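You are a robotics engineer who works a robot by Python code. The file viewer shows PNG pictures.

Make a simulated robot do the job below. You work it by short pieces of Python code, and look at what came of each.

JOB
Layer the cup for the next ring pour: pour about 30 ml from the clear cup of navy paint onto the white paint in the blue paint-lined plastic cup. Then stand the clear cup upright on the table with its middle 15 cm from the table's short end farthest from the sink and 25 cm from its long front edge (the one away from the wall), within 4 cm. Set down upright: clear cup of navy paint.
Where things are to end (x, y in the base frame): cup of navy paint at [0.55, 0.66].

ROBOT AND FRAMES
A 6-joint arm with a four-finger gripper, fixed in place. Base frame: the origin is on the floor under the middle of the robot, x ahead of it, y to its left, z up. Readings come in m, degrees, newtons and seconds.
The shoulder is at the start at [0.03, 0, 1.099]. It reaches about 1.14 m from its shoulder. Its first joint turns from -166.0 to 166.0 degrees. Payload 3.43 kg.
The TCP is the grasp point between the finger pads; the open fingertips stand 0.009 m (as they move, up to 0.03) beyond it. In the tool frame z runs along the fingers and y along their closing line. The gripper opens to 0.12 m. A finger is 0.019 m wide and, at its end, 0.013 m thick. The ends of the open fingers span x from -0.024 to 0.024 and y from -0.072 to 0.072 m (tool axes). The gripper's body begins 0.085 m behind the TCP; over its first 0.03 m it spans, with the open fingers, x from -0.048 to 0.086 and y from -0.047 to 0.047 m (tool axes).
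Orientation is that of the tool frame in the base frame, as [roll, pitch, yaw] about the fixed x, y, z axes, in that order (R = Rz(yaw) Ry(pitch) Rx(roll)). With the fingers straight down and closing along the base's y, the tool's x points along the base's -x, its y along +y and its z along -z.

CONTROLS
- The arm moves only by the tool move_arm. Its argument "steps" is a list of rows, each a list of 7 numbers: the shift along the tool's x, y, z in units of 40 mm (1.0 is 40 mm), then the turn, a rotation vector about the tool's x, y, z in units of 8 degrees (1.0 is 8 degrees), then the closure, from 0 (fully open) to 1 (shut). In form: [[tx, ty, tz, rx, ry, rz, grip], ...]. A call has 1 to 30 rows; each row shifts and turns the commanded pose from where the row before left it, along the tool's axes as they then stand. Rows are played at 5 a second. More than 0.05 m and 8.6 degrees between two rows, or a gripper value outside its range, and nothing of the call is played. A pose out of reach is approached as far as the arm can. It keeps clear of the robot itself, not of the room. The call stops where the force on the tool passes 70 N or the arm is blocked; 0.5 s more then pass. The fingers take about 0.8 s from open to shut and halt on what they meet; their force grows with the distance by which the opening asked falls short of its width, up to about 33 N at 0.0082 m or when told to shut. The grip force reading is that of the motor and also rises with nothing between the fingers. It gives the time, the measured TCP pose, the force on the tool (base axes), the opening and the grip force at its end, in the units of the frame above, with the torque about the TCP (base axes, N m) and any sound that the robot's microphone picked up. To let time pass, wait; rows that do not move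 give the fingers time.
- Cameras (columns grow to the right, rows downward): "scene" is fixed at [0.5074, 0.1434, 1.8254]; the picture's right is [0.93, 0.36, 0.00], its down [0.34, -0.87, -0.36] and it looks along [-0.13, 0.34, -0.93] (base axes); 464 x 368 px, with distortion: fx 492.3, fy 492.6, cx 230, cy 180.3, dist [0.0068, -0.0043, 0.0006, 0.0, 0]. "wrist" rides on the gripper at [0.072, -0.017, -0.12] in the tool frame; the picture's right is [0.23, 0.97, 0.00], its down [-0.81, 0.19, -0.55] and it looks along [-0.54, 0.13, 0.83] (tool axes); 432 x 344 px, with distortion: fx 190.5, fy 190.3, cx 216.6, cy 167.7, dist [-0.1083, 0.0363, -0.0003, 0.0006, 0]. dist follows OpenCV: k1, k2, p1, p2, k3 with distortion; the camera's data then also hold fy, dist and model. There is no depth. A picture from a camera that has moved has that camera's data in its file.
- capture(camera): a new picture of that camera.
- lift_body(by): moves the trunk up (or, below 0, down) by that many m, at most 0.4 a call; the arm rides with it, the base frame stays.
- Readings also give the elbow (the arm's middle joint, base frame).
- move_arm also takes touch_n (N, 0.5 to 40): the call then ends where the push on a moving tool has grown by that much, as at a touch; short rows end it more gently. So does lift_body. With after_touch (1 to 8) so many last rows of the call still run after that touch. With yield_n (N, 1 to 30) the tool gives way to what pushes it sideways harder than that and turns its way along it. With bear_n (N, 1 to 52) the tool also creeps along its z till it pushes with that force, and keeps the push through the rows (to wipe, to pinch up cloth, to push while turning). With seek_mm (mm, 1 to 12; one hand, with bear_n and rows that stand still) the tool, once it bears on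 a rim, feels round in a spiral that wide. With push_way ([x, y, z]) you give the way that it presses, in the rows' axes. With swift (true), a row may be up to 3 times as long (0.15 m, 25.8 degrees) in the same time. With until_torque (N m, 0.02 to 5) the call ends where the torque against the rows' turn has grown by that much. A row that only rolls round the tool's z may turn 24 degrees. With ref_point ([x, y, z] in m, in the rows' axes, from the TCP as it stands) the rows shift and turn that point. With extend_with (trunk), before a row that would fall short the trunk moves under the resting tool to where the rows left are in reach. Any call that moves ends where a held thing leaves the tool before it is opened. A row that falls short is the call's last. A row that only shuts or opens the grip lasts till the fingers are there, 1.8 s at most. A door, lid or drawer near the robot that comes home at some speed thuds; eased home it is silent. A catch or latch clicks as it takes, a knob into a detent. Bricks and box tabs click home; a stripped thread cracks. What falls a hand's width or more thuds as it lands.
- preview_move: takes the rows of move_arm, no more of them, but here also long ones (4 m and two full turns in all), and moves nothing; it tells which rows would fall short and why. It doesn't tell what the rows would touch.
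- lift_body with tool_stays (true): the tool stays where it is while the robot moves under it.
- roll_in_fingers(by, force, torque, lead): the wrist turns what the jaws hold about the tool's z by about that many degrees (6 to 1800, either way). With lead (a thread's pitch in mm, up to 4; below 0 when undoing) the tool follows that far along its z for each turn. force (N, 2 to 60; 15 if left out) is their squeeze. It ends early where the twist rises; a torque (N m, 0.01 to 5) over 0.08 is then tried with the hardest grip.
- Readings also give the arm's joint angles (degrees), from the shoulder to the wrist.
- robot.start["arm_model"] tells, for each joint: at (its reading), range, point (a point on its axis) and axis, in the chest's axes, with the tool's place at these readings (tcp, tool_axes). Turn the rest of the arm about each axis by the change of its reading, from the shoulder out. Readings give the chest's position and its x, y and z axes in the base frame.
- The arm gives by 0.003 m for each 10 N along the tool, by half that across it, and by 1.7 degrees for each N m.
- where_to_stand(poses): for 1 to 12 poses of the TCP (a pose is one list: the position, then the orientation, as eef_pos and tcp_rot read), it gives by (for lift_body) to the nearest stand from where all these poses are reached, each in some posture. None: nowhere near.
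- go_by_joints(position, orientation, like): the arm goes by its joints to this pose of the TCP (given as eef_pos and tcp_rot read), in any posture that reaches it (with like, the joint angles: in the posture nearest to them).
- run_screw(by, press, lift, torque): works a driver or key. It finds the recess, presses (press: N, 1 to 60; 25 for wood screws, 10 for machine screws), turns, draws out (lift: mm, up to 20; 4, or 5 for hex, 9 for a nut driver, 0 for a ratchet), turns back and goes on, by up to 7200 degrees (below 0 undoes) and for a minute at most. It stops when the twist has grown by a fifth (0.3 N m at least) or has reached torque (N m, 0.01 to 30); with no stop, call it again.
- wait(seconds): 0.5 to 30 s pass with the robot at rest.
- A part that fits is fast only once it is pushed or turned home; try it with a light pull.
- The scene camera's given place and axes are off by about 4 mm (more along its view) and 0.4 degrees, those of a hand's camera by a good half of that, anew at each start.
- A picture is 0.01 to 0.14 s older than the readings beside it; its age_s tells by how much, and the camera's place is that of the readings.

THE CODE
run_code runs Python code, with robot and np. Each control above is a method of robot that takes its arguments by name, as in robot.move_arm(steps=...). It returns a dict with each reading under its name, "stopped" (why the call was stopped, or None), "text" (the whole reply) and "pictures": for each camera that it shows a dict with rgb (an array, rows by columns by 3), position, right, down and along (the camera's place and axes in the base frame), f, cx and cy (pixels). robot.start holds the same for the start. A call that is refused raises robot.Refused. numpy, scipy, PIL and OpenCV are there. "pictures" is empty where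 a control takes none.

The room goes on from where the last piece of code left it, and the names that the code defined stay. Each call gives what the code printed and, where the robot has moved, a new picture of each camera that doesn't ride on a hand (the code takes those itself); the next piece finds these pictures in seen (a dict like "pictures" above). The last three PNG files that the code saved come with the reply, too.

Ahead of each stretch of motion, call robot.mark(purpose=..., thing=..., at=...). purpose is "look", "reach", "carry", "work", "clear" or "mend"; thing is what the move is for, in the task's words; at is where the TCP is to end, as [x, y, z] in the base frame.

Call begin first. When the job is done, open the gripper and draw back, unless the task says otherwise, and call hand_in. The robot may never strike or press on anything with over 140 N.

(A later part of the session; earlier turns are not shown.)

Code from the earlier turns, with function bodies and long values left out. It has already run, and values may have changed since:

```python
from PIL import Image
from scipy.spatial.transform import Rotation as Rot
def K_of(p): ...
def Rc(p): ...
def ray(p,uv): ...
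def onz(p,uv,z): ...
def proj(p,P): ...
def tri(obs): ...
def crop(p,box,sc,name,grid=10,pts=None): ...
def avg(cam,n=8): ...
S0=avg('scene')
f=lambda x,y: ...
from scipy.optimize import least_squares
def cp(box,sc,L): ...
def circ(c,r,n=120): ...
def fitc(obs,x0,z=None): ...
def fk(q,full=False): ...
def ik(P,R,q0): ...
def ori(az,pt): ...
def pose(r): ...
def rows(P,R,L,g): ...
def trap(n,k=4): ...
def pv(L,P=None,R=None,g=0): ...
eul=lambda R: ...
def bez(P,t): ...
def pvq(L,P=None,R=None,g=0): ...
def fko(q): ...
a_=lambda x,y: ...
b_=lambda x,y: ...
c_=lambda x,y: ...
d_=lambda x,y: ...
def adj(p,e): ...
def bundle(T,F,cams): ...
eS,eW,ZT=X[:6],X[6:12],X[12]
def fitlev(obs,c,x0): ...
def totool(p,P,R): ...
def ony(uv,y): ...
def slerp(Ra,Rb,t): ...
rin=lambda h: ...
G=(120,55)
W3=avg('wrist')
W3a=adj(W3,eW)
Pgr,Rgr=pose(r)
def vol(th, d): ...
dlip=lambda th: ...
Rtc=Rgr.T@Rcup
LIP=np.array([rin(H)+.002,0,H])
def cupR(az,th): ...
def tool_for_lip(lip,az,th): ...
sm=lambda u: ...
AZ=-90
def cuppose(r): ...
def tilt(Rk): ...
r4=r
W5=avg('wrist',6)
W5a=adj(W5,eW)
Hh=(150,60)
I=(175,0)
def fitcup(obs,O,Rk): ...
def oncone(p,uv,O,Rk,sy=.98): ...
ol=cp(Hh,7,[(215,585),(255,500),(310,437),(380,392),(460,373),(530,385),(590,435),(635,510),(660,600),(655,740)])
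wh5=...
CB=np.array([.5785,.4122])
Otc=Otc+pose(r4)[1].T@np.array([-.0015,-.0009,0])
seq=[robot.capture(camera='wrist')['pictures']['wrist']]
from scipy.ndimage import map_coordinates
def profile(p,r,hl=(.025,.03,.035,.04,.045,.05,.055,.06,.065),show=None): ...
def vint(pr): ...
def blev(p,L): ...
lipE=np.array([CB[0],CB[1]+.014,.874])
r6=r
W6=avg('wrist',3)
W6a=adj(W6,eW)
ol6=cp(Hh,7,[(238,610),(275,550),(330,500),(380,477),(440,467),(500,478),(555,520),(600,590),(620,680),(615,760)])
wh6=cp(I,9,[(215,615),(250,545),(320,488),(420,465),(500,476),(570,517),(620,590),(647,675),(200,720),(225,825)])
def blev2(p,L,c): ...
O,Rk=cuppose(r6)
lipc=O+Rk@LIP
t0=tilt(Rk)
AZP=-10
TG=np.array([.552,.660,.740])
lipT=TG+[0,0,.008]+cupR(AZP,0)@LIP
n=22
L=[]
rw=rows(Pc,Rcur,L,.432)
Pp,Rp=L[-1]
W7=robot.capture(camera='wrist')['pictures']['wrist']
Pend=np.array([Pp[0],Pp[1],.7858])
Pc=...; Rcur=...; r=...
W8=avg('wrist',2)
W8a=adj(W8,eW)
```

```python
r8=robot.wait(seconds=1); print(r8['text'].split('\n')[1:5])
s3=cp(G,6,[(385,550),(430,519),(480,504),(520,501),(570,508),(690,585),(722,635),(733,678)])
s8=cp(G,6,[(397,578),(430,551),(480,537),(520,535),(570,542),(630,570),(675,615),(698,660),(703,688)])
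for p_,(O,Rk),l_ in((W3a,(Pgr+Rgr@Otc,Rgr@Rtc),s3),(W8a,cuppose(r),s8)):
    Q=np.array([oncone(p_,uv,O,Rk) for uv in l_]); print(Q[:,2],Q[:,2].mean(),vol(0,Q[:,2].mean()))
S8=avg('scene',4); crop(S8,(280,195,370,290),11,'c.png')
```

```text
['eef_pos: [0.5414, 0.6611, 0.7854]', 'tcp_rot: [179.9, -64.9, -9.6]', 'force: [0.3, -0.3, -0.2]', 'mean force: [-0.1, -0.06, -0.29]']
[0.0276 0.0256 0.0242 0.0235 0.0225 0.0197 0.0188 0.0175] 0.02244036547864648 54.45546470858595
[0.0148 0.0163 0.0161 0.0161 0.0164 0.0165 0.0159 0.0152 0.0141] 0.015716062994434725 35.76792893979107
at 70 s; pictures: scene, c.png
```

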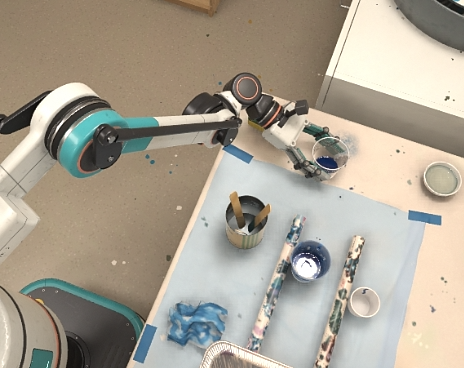

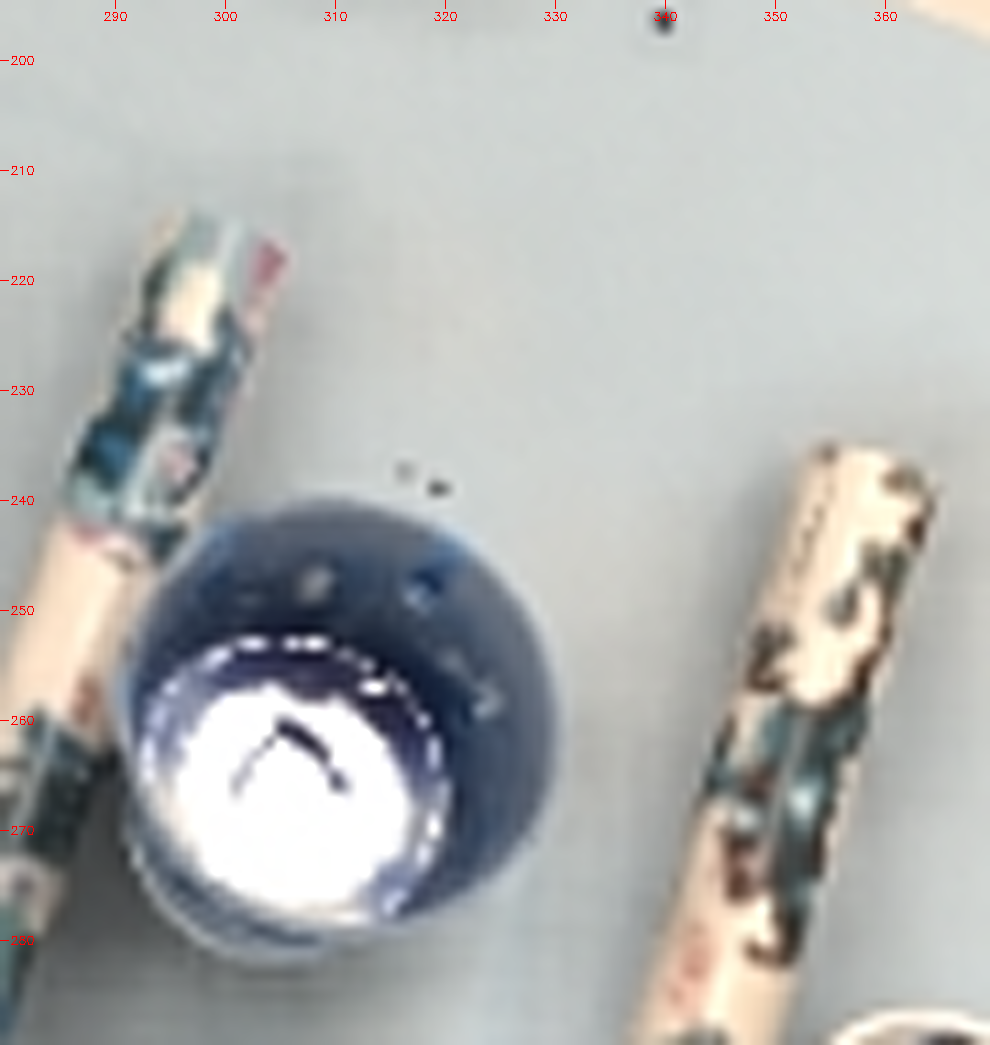

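```python
W9=avg('wrist',6); W9a=adj(W9,eW)
crop(W9,(165,125,255,212),12,'a.png'); crop(W3,(165,125,255,212),12,'b.png')
crop(S8,(300,130,360,190),16,'c.png')
```

```text
at 70 s; pictures: a.png, b.png, c.png
```

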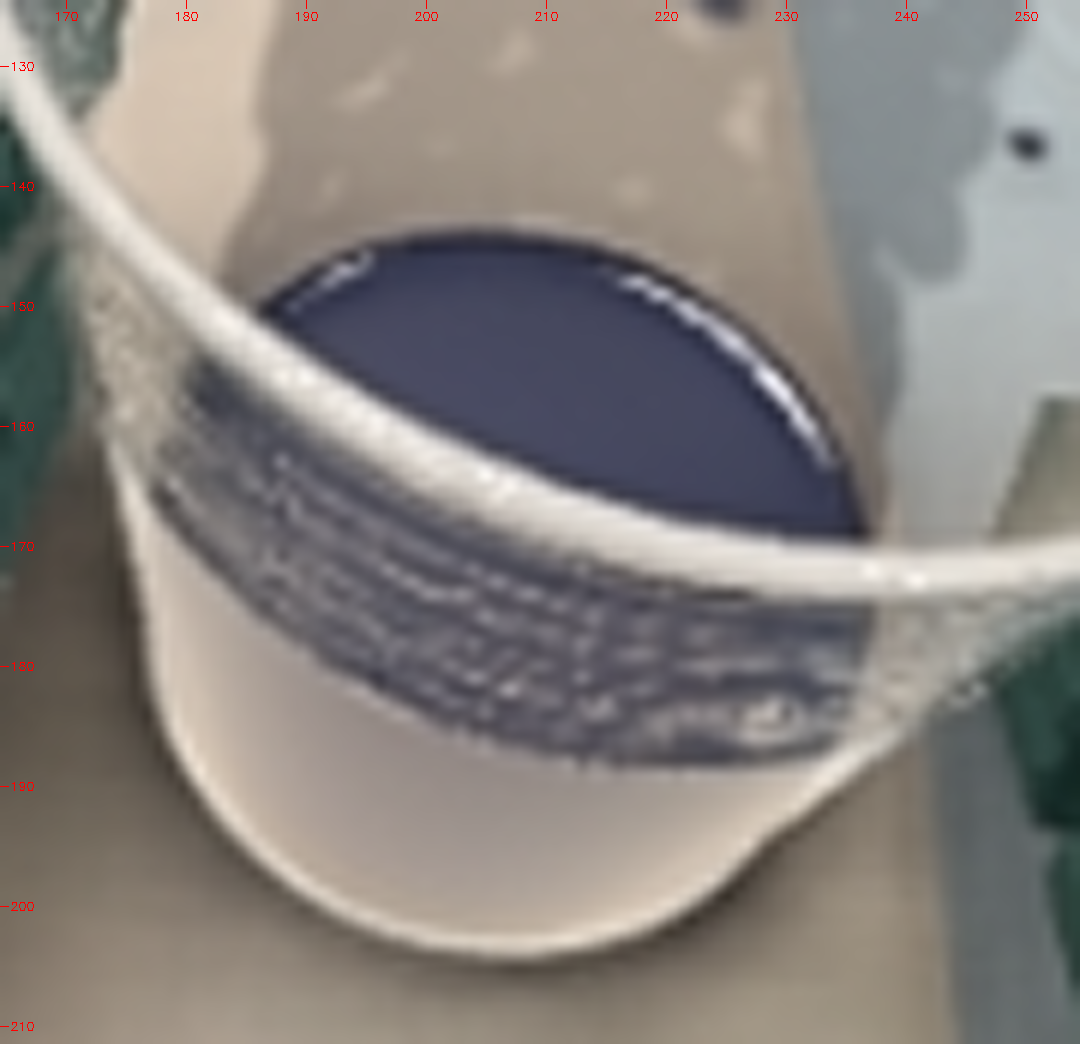

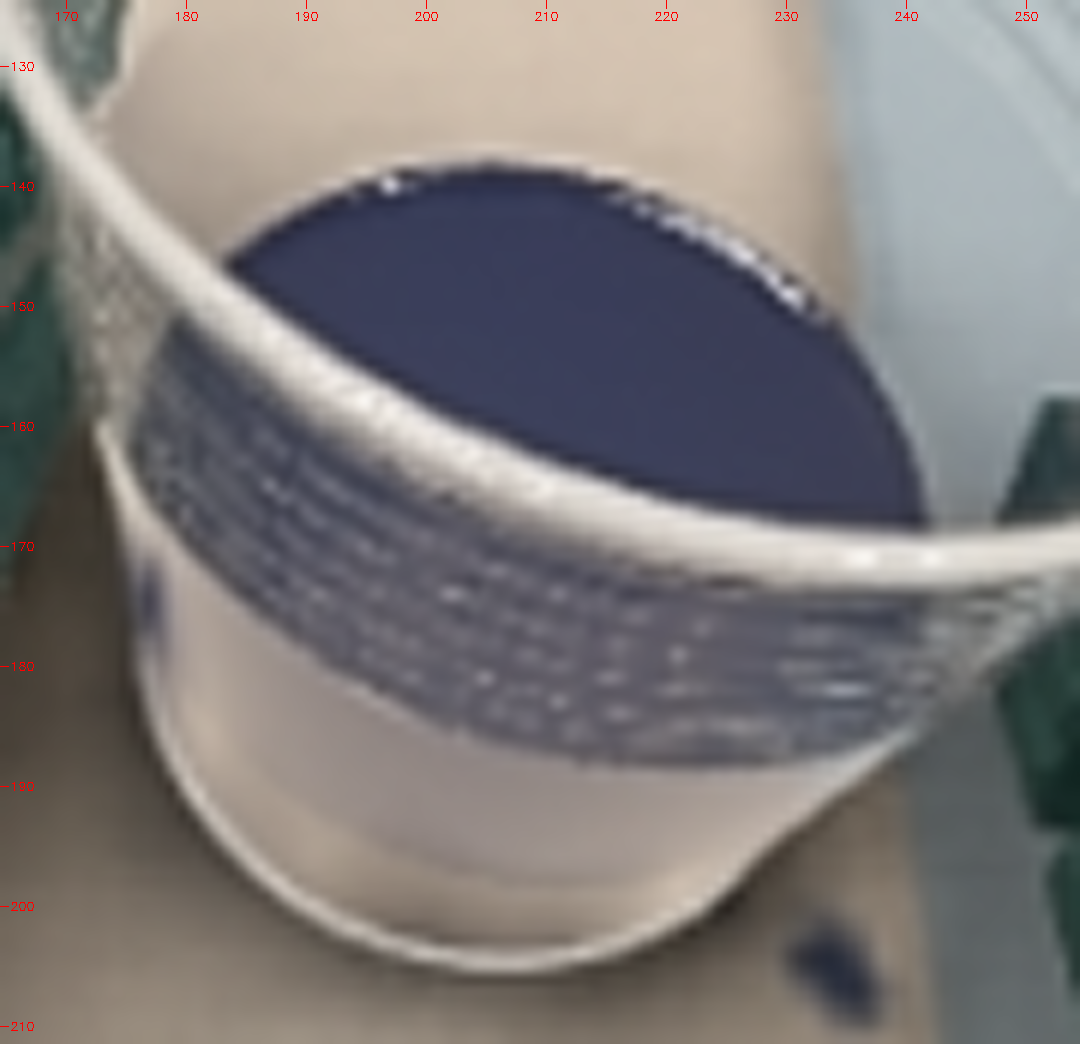

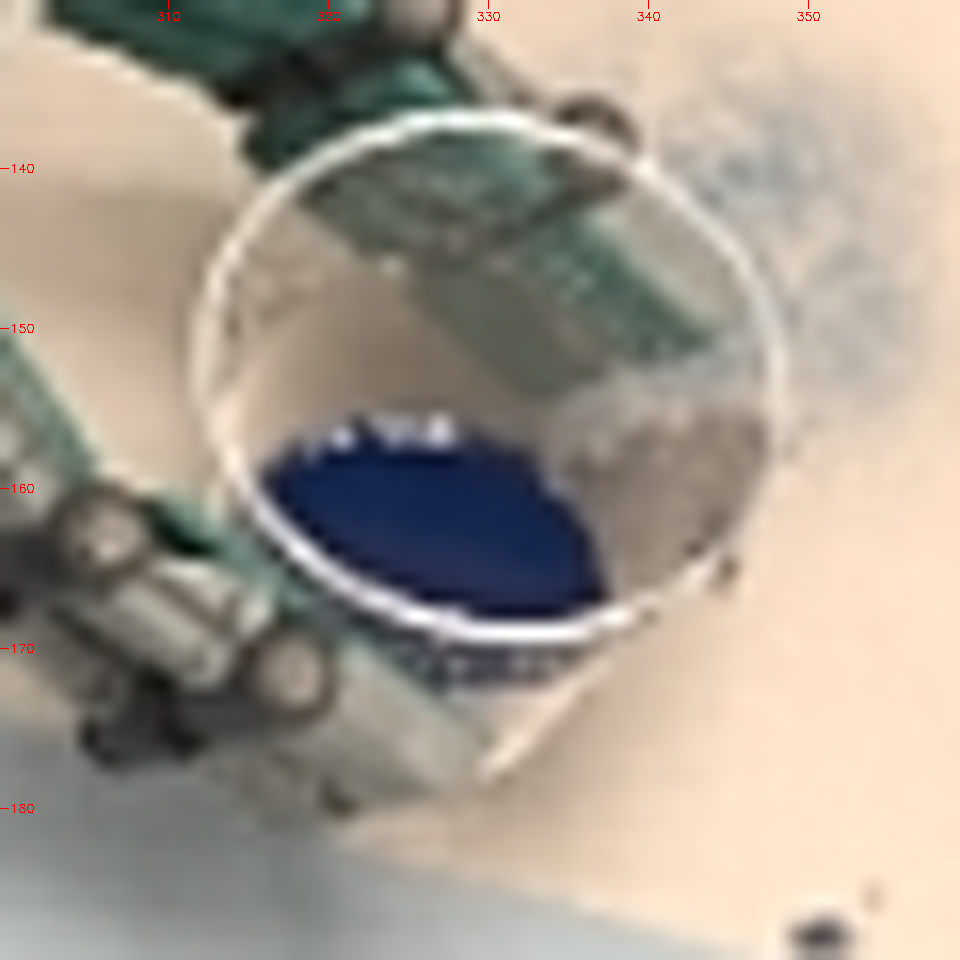

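```python
M=(165,125)
def refine(p,P3,mode,w=2.5):
    # P3: n x 3 curve; search along normal for bright ridge or navy edge
    uv=proj(p,P3); tg=np.gradient(uv,axis=0); nn=np.c_[tg[:,1],-tg[:,0]]; nn/=np.linalg.norm(nn,axis=1)[:,None]
    g=p['rgb'][...,1].astype(float); s=np.arange(-w,w+.01,.1); out=[]
    for u,n_ in zip(uv,nn):
        v=map_coordinates(g,[u[1]+s*n_[1],u[0]+s*n_[0]],order=3)
        if mode=='ridge': k=np.argmax(v)
        else:
            if v[0]<v[-1]: v=v[::-1]; n_=-n_
            k=np.argmax(v<(v[:5].mean()+60)/2)
        out.append(u+s[k]*n_)
    return np.array(out)
def fitpose(p,rim,ring,base,O,Rk):
    def res(x):
        R2=Rk@Rot.from_rotvec([x[3],x[4],0]).as_matrix(); O2=O+x[:3]; o=[]
        for L,h,rr in((rim,.0855,.0402),(ring,.0504,.0339),(base,.0005,.0270)):
            for uv in L:
                d=R2.T@ray(p,uv); e=R2.T@(p['position']-O2); s=(h-e[2])/d[2]; q=e+s*d
                o.append((np.hypot(q[0],q[1]/x[5])-rr)*p['f']/s)
        return np.r_[o]
    z=least_squares(res,[0,0,0,0,0,.98],x_scale=[.001]*3+[.01]*3); x=z.x
    print(x,np.sqrt(np.mean(z.fun**2))); return O+x[:3],Rk@Rot.from_rotvec([x[3],x[4],0]).as_matrix(),x[5]
rim3=cp(G,6,[(251,330),(268,250),(320,180),(390,133),(470,111),(580,106),(700,129),(800,174),(900,245),(975,335),(1016,440),(1008,550),(955,628),(870,676),(735,698),(620,687),(480,640),(400,590),(310,505),(265,420)])
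rim9=cp(G,6,[(248,330),(266,250),(320,178),(405,125),(500,103),(590,103),(730,133),(820,180),(905,244),(980,335),(1020,440),(1012,553),(958,633),(872,684),(722,707),(620,694),(517,658),(418,607),(305,505),(262,420)])
base3=cp(M,12,[(155,730),(200,815),(270,885),(350,932),(430,956),(510,963),(600,952),(680,922)])
base9=cp(M,12,[(170,730),(215,812),(285,878),(360,920),(440,940),(515,945),(600,933),(680,903)])
ring3=cp(M,12,[(165,530),(230,605),(320,668),(430,725),(540,755),(670,768),(790,760),(870,738)])
ring9=cp(M,12,[(165,518),(230,595),(320,663),(430,722),(540,753),(670,770),(790,760)])
sf3=cp(M,12,[(130,445),(143,385),(172,325),(230,260),(300,207),(430,166),(500,162),(570,170),(850,345),(895,415),(920,490),(927,620)])
sf9=cp(M,12,[(152,480),(168,425),(195,370),(265,302),(400,237),(480,229),(560,236),(640,258),(845,468),(868,530),(873,620),(862,690)])
for p_,(O,Rk),a1,a2,a3,l_ in ((W3a,(Pgr+Rgr@Otc,Rgr@Rtc),rim3,ring3,base3,sf3),(W9a,cuppose(r),rim9,ring9,base9,sf9)):
    O2,R2,sy=fitpose(p_,a1,a2,a3,O,Rk); print(O2,R2[:,2])
    Q=np.array([oncone(p_,uv,O2,R2,sy) for uv in l_]); print(np.degrees(np.arctan2(Q[:,1],Q[:,0])).round(0)); print(Q[:,2],np.nanmedian(Q[:,2]),vol(0,np.nanmedian(Q[:,2])))
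```

```text
[-0.0014  0.0039  0.0004  0.0057  0.0093  0.9751] 0.37085313222580524
[0.6512 0.6628 0.741 ] [ 0.0081 -0.0072  0.9999]
[ 92.  84.  73.  58.  45.  23.  12.   2. -49. -63. -76. -98.]
[0.0212 0.0226 0.023  0.023  0.0237 0.024  0.0241 0.0241 0.0237 0.024  0.0238 0.0244] 0.023774341267749063 58.096503244038004
[-0.0007  0.0008  0.0022  0.0077 -0.0075  0.985 ] 0.30305564133030893
[0.5511 0.6598 0.7417] [-0.0121 -0.0057  0.9999]
[  87.   79.   69.   52.   27.   14.    1.  -13.  -62.  -74.  -90. -103.]
[0.0108 0.0123 0.0136 0.0137 0.0149 0.0151 0.0153 0.0156 0.0141 0.0143 0.0137 0.0139] 0.01399108008414382 31.285507596868452
at 70 s; pictures: none, as the robot has not moved
```

```python
Pc,Rcur=pose(r8); z=Rcur[:,2]
Pe=Pc-.12*z+[0,0,.07]
L=[(Pc,Rcur)]*2+[(bez([Pc,Pc-.09*z,Pe],t),Rcur) for t in trap(9,2)]
rw=rows(Pc,Rcur,L,[.38,.2,.12,.05]+[0]*7)
t=robot.preview_move(steps=rw)['text']; print(t)
if 'every row' in t:
    robot.mark(purpose='clear',thing='clear cup of navy paint',at=Pe.tolist())
    r=robot.move_arm(steps=rw); print(r['text'])
WA=avg('wrist',4); SA=avg('scene',4)
crop(WA,(0,0,432,344),3,'a.png',grid=20,pts=np.vstack([proj(adj(WA,eW),circ([.55,.66,zz],rr,40)) for zz,rr in((.74,.027),(.8255,.0402))]))
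Image.fromarray(np.hstack([S0['rgb'][60:,130:],SA['rgb'][60:,130:]])).resize((1670,770),Image.LANCZOS).save('b.png')
```

```text
rows 11 max mm 24.172403859061955 max deg 0.0
every row is in reach
time_s: 73.2
eef_pos: [0.4323, 0.6795, 0.9083]
tcp_rot: [179.7, -64.9, -9.4]
force: [-0.3, 0.7, 0.1]
torque: [0.01, 0.03, 0.01]
opening: 0.12
grasp_force: 0.1
joint angles: [-75.5, 62.6, 0.0, 135.8, -64.8, 85.5, -91.9]
elbow: [0.1241, 0.3563, 1.2899]
joints allow a turn about the tool's z of: [260.0, -80.0]
trunk travel left (down, up): [-0.086, 0.454]
chest position: [0.0014, 0.0043, 1.0989]
chest axes: [[1.0, 0.0, -0.0014], [0.0, 1.0, -0.0042], [0.0014, 0.0042, 1.0]]
at 73 s; pictures: scene, a.png, b.png
```

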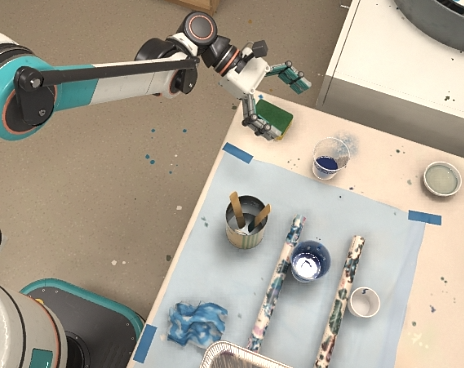

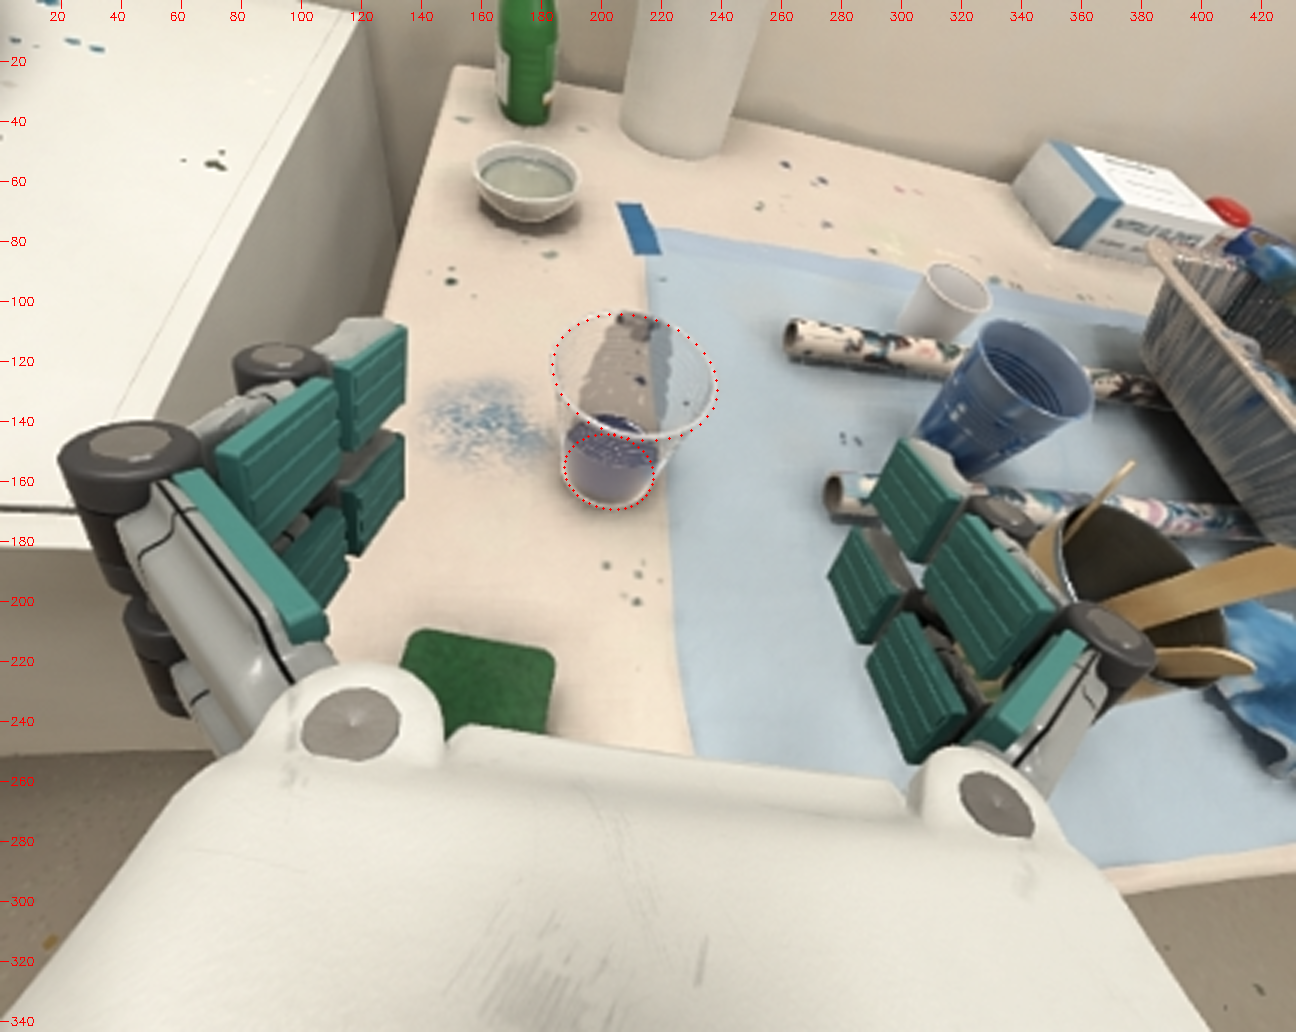

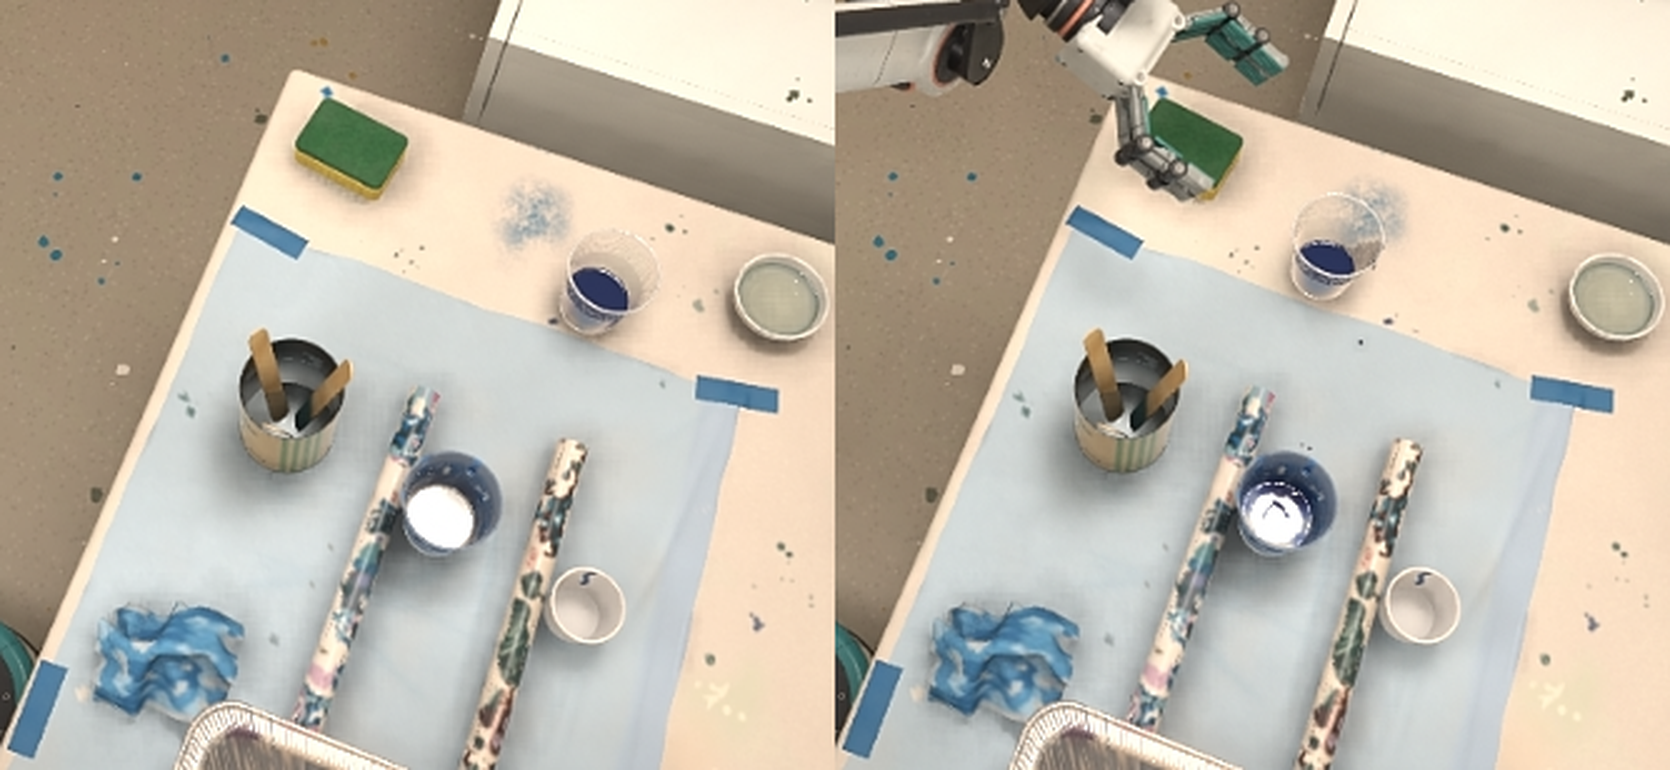

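Request:
hand_in()

```text
Handed in.
```

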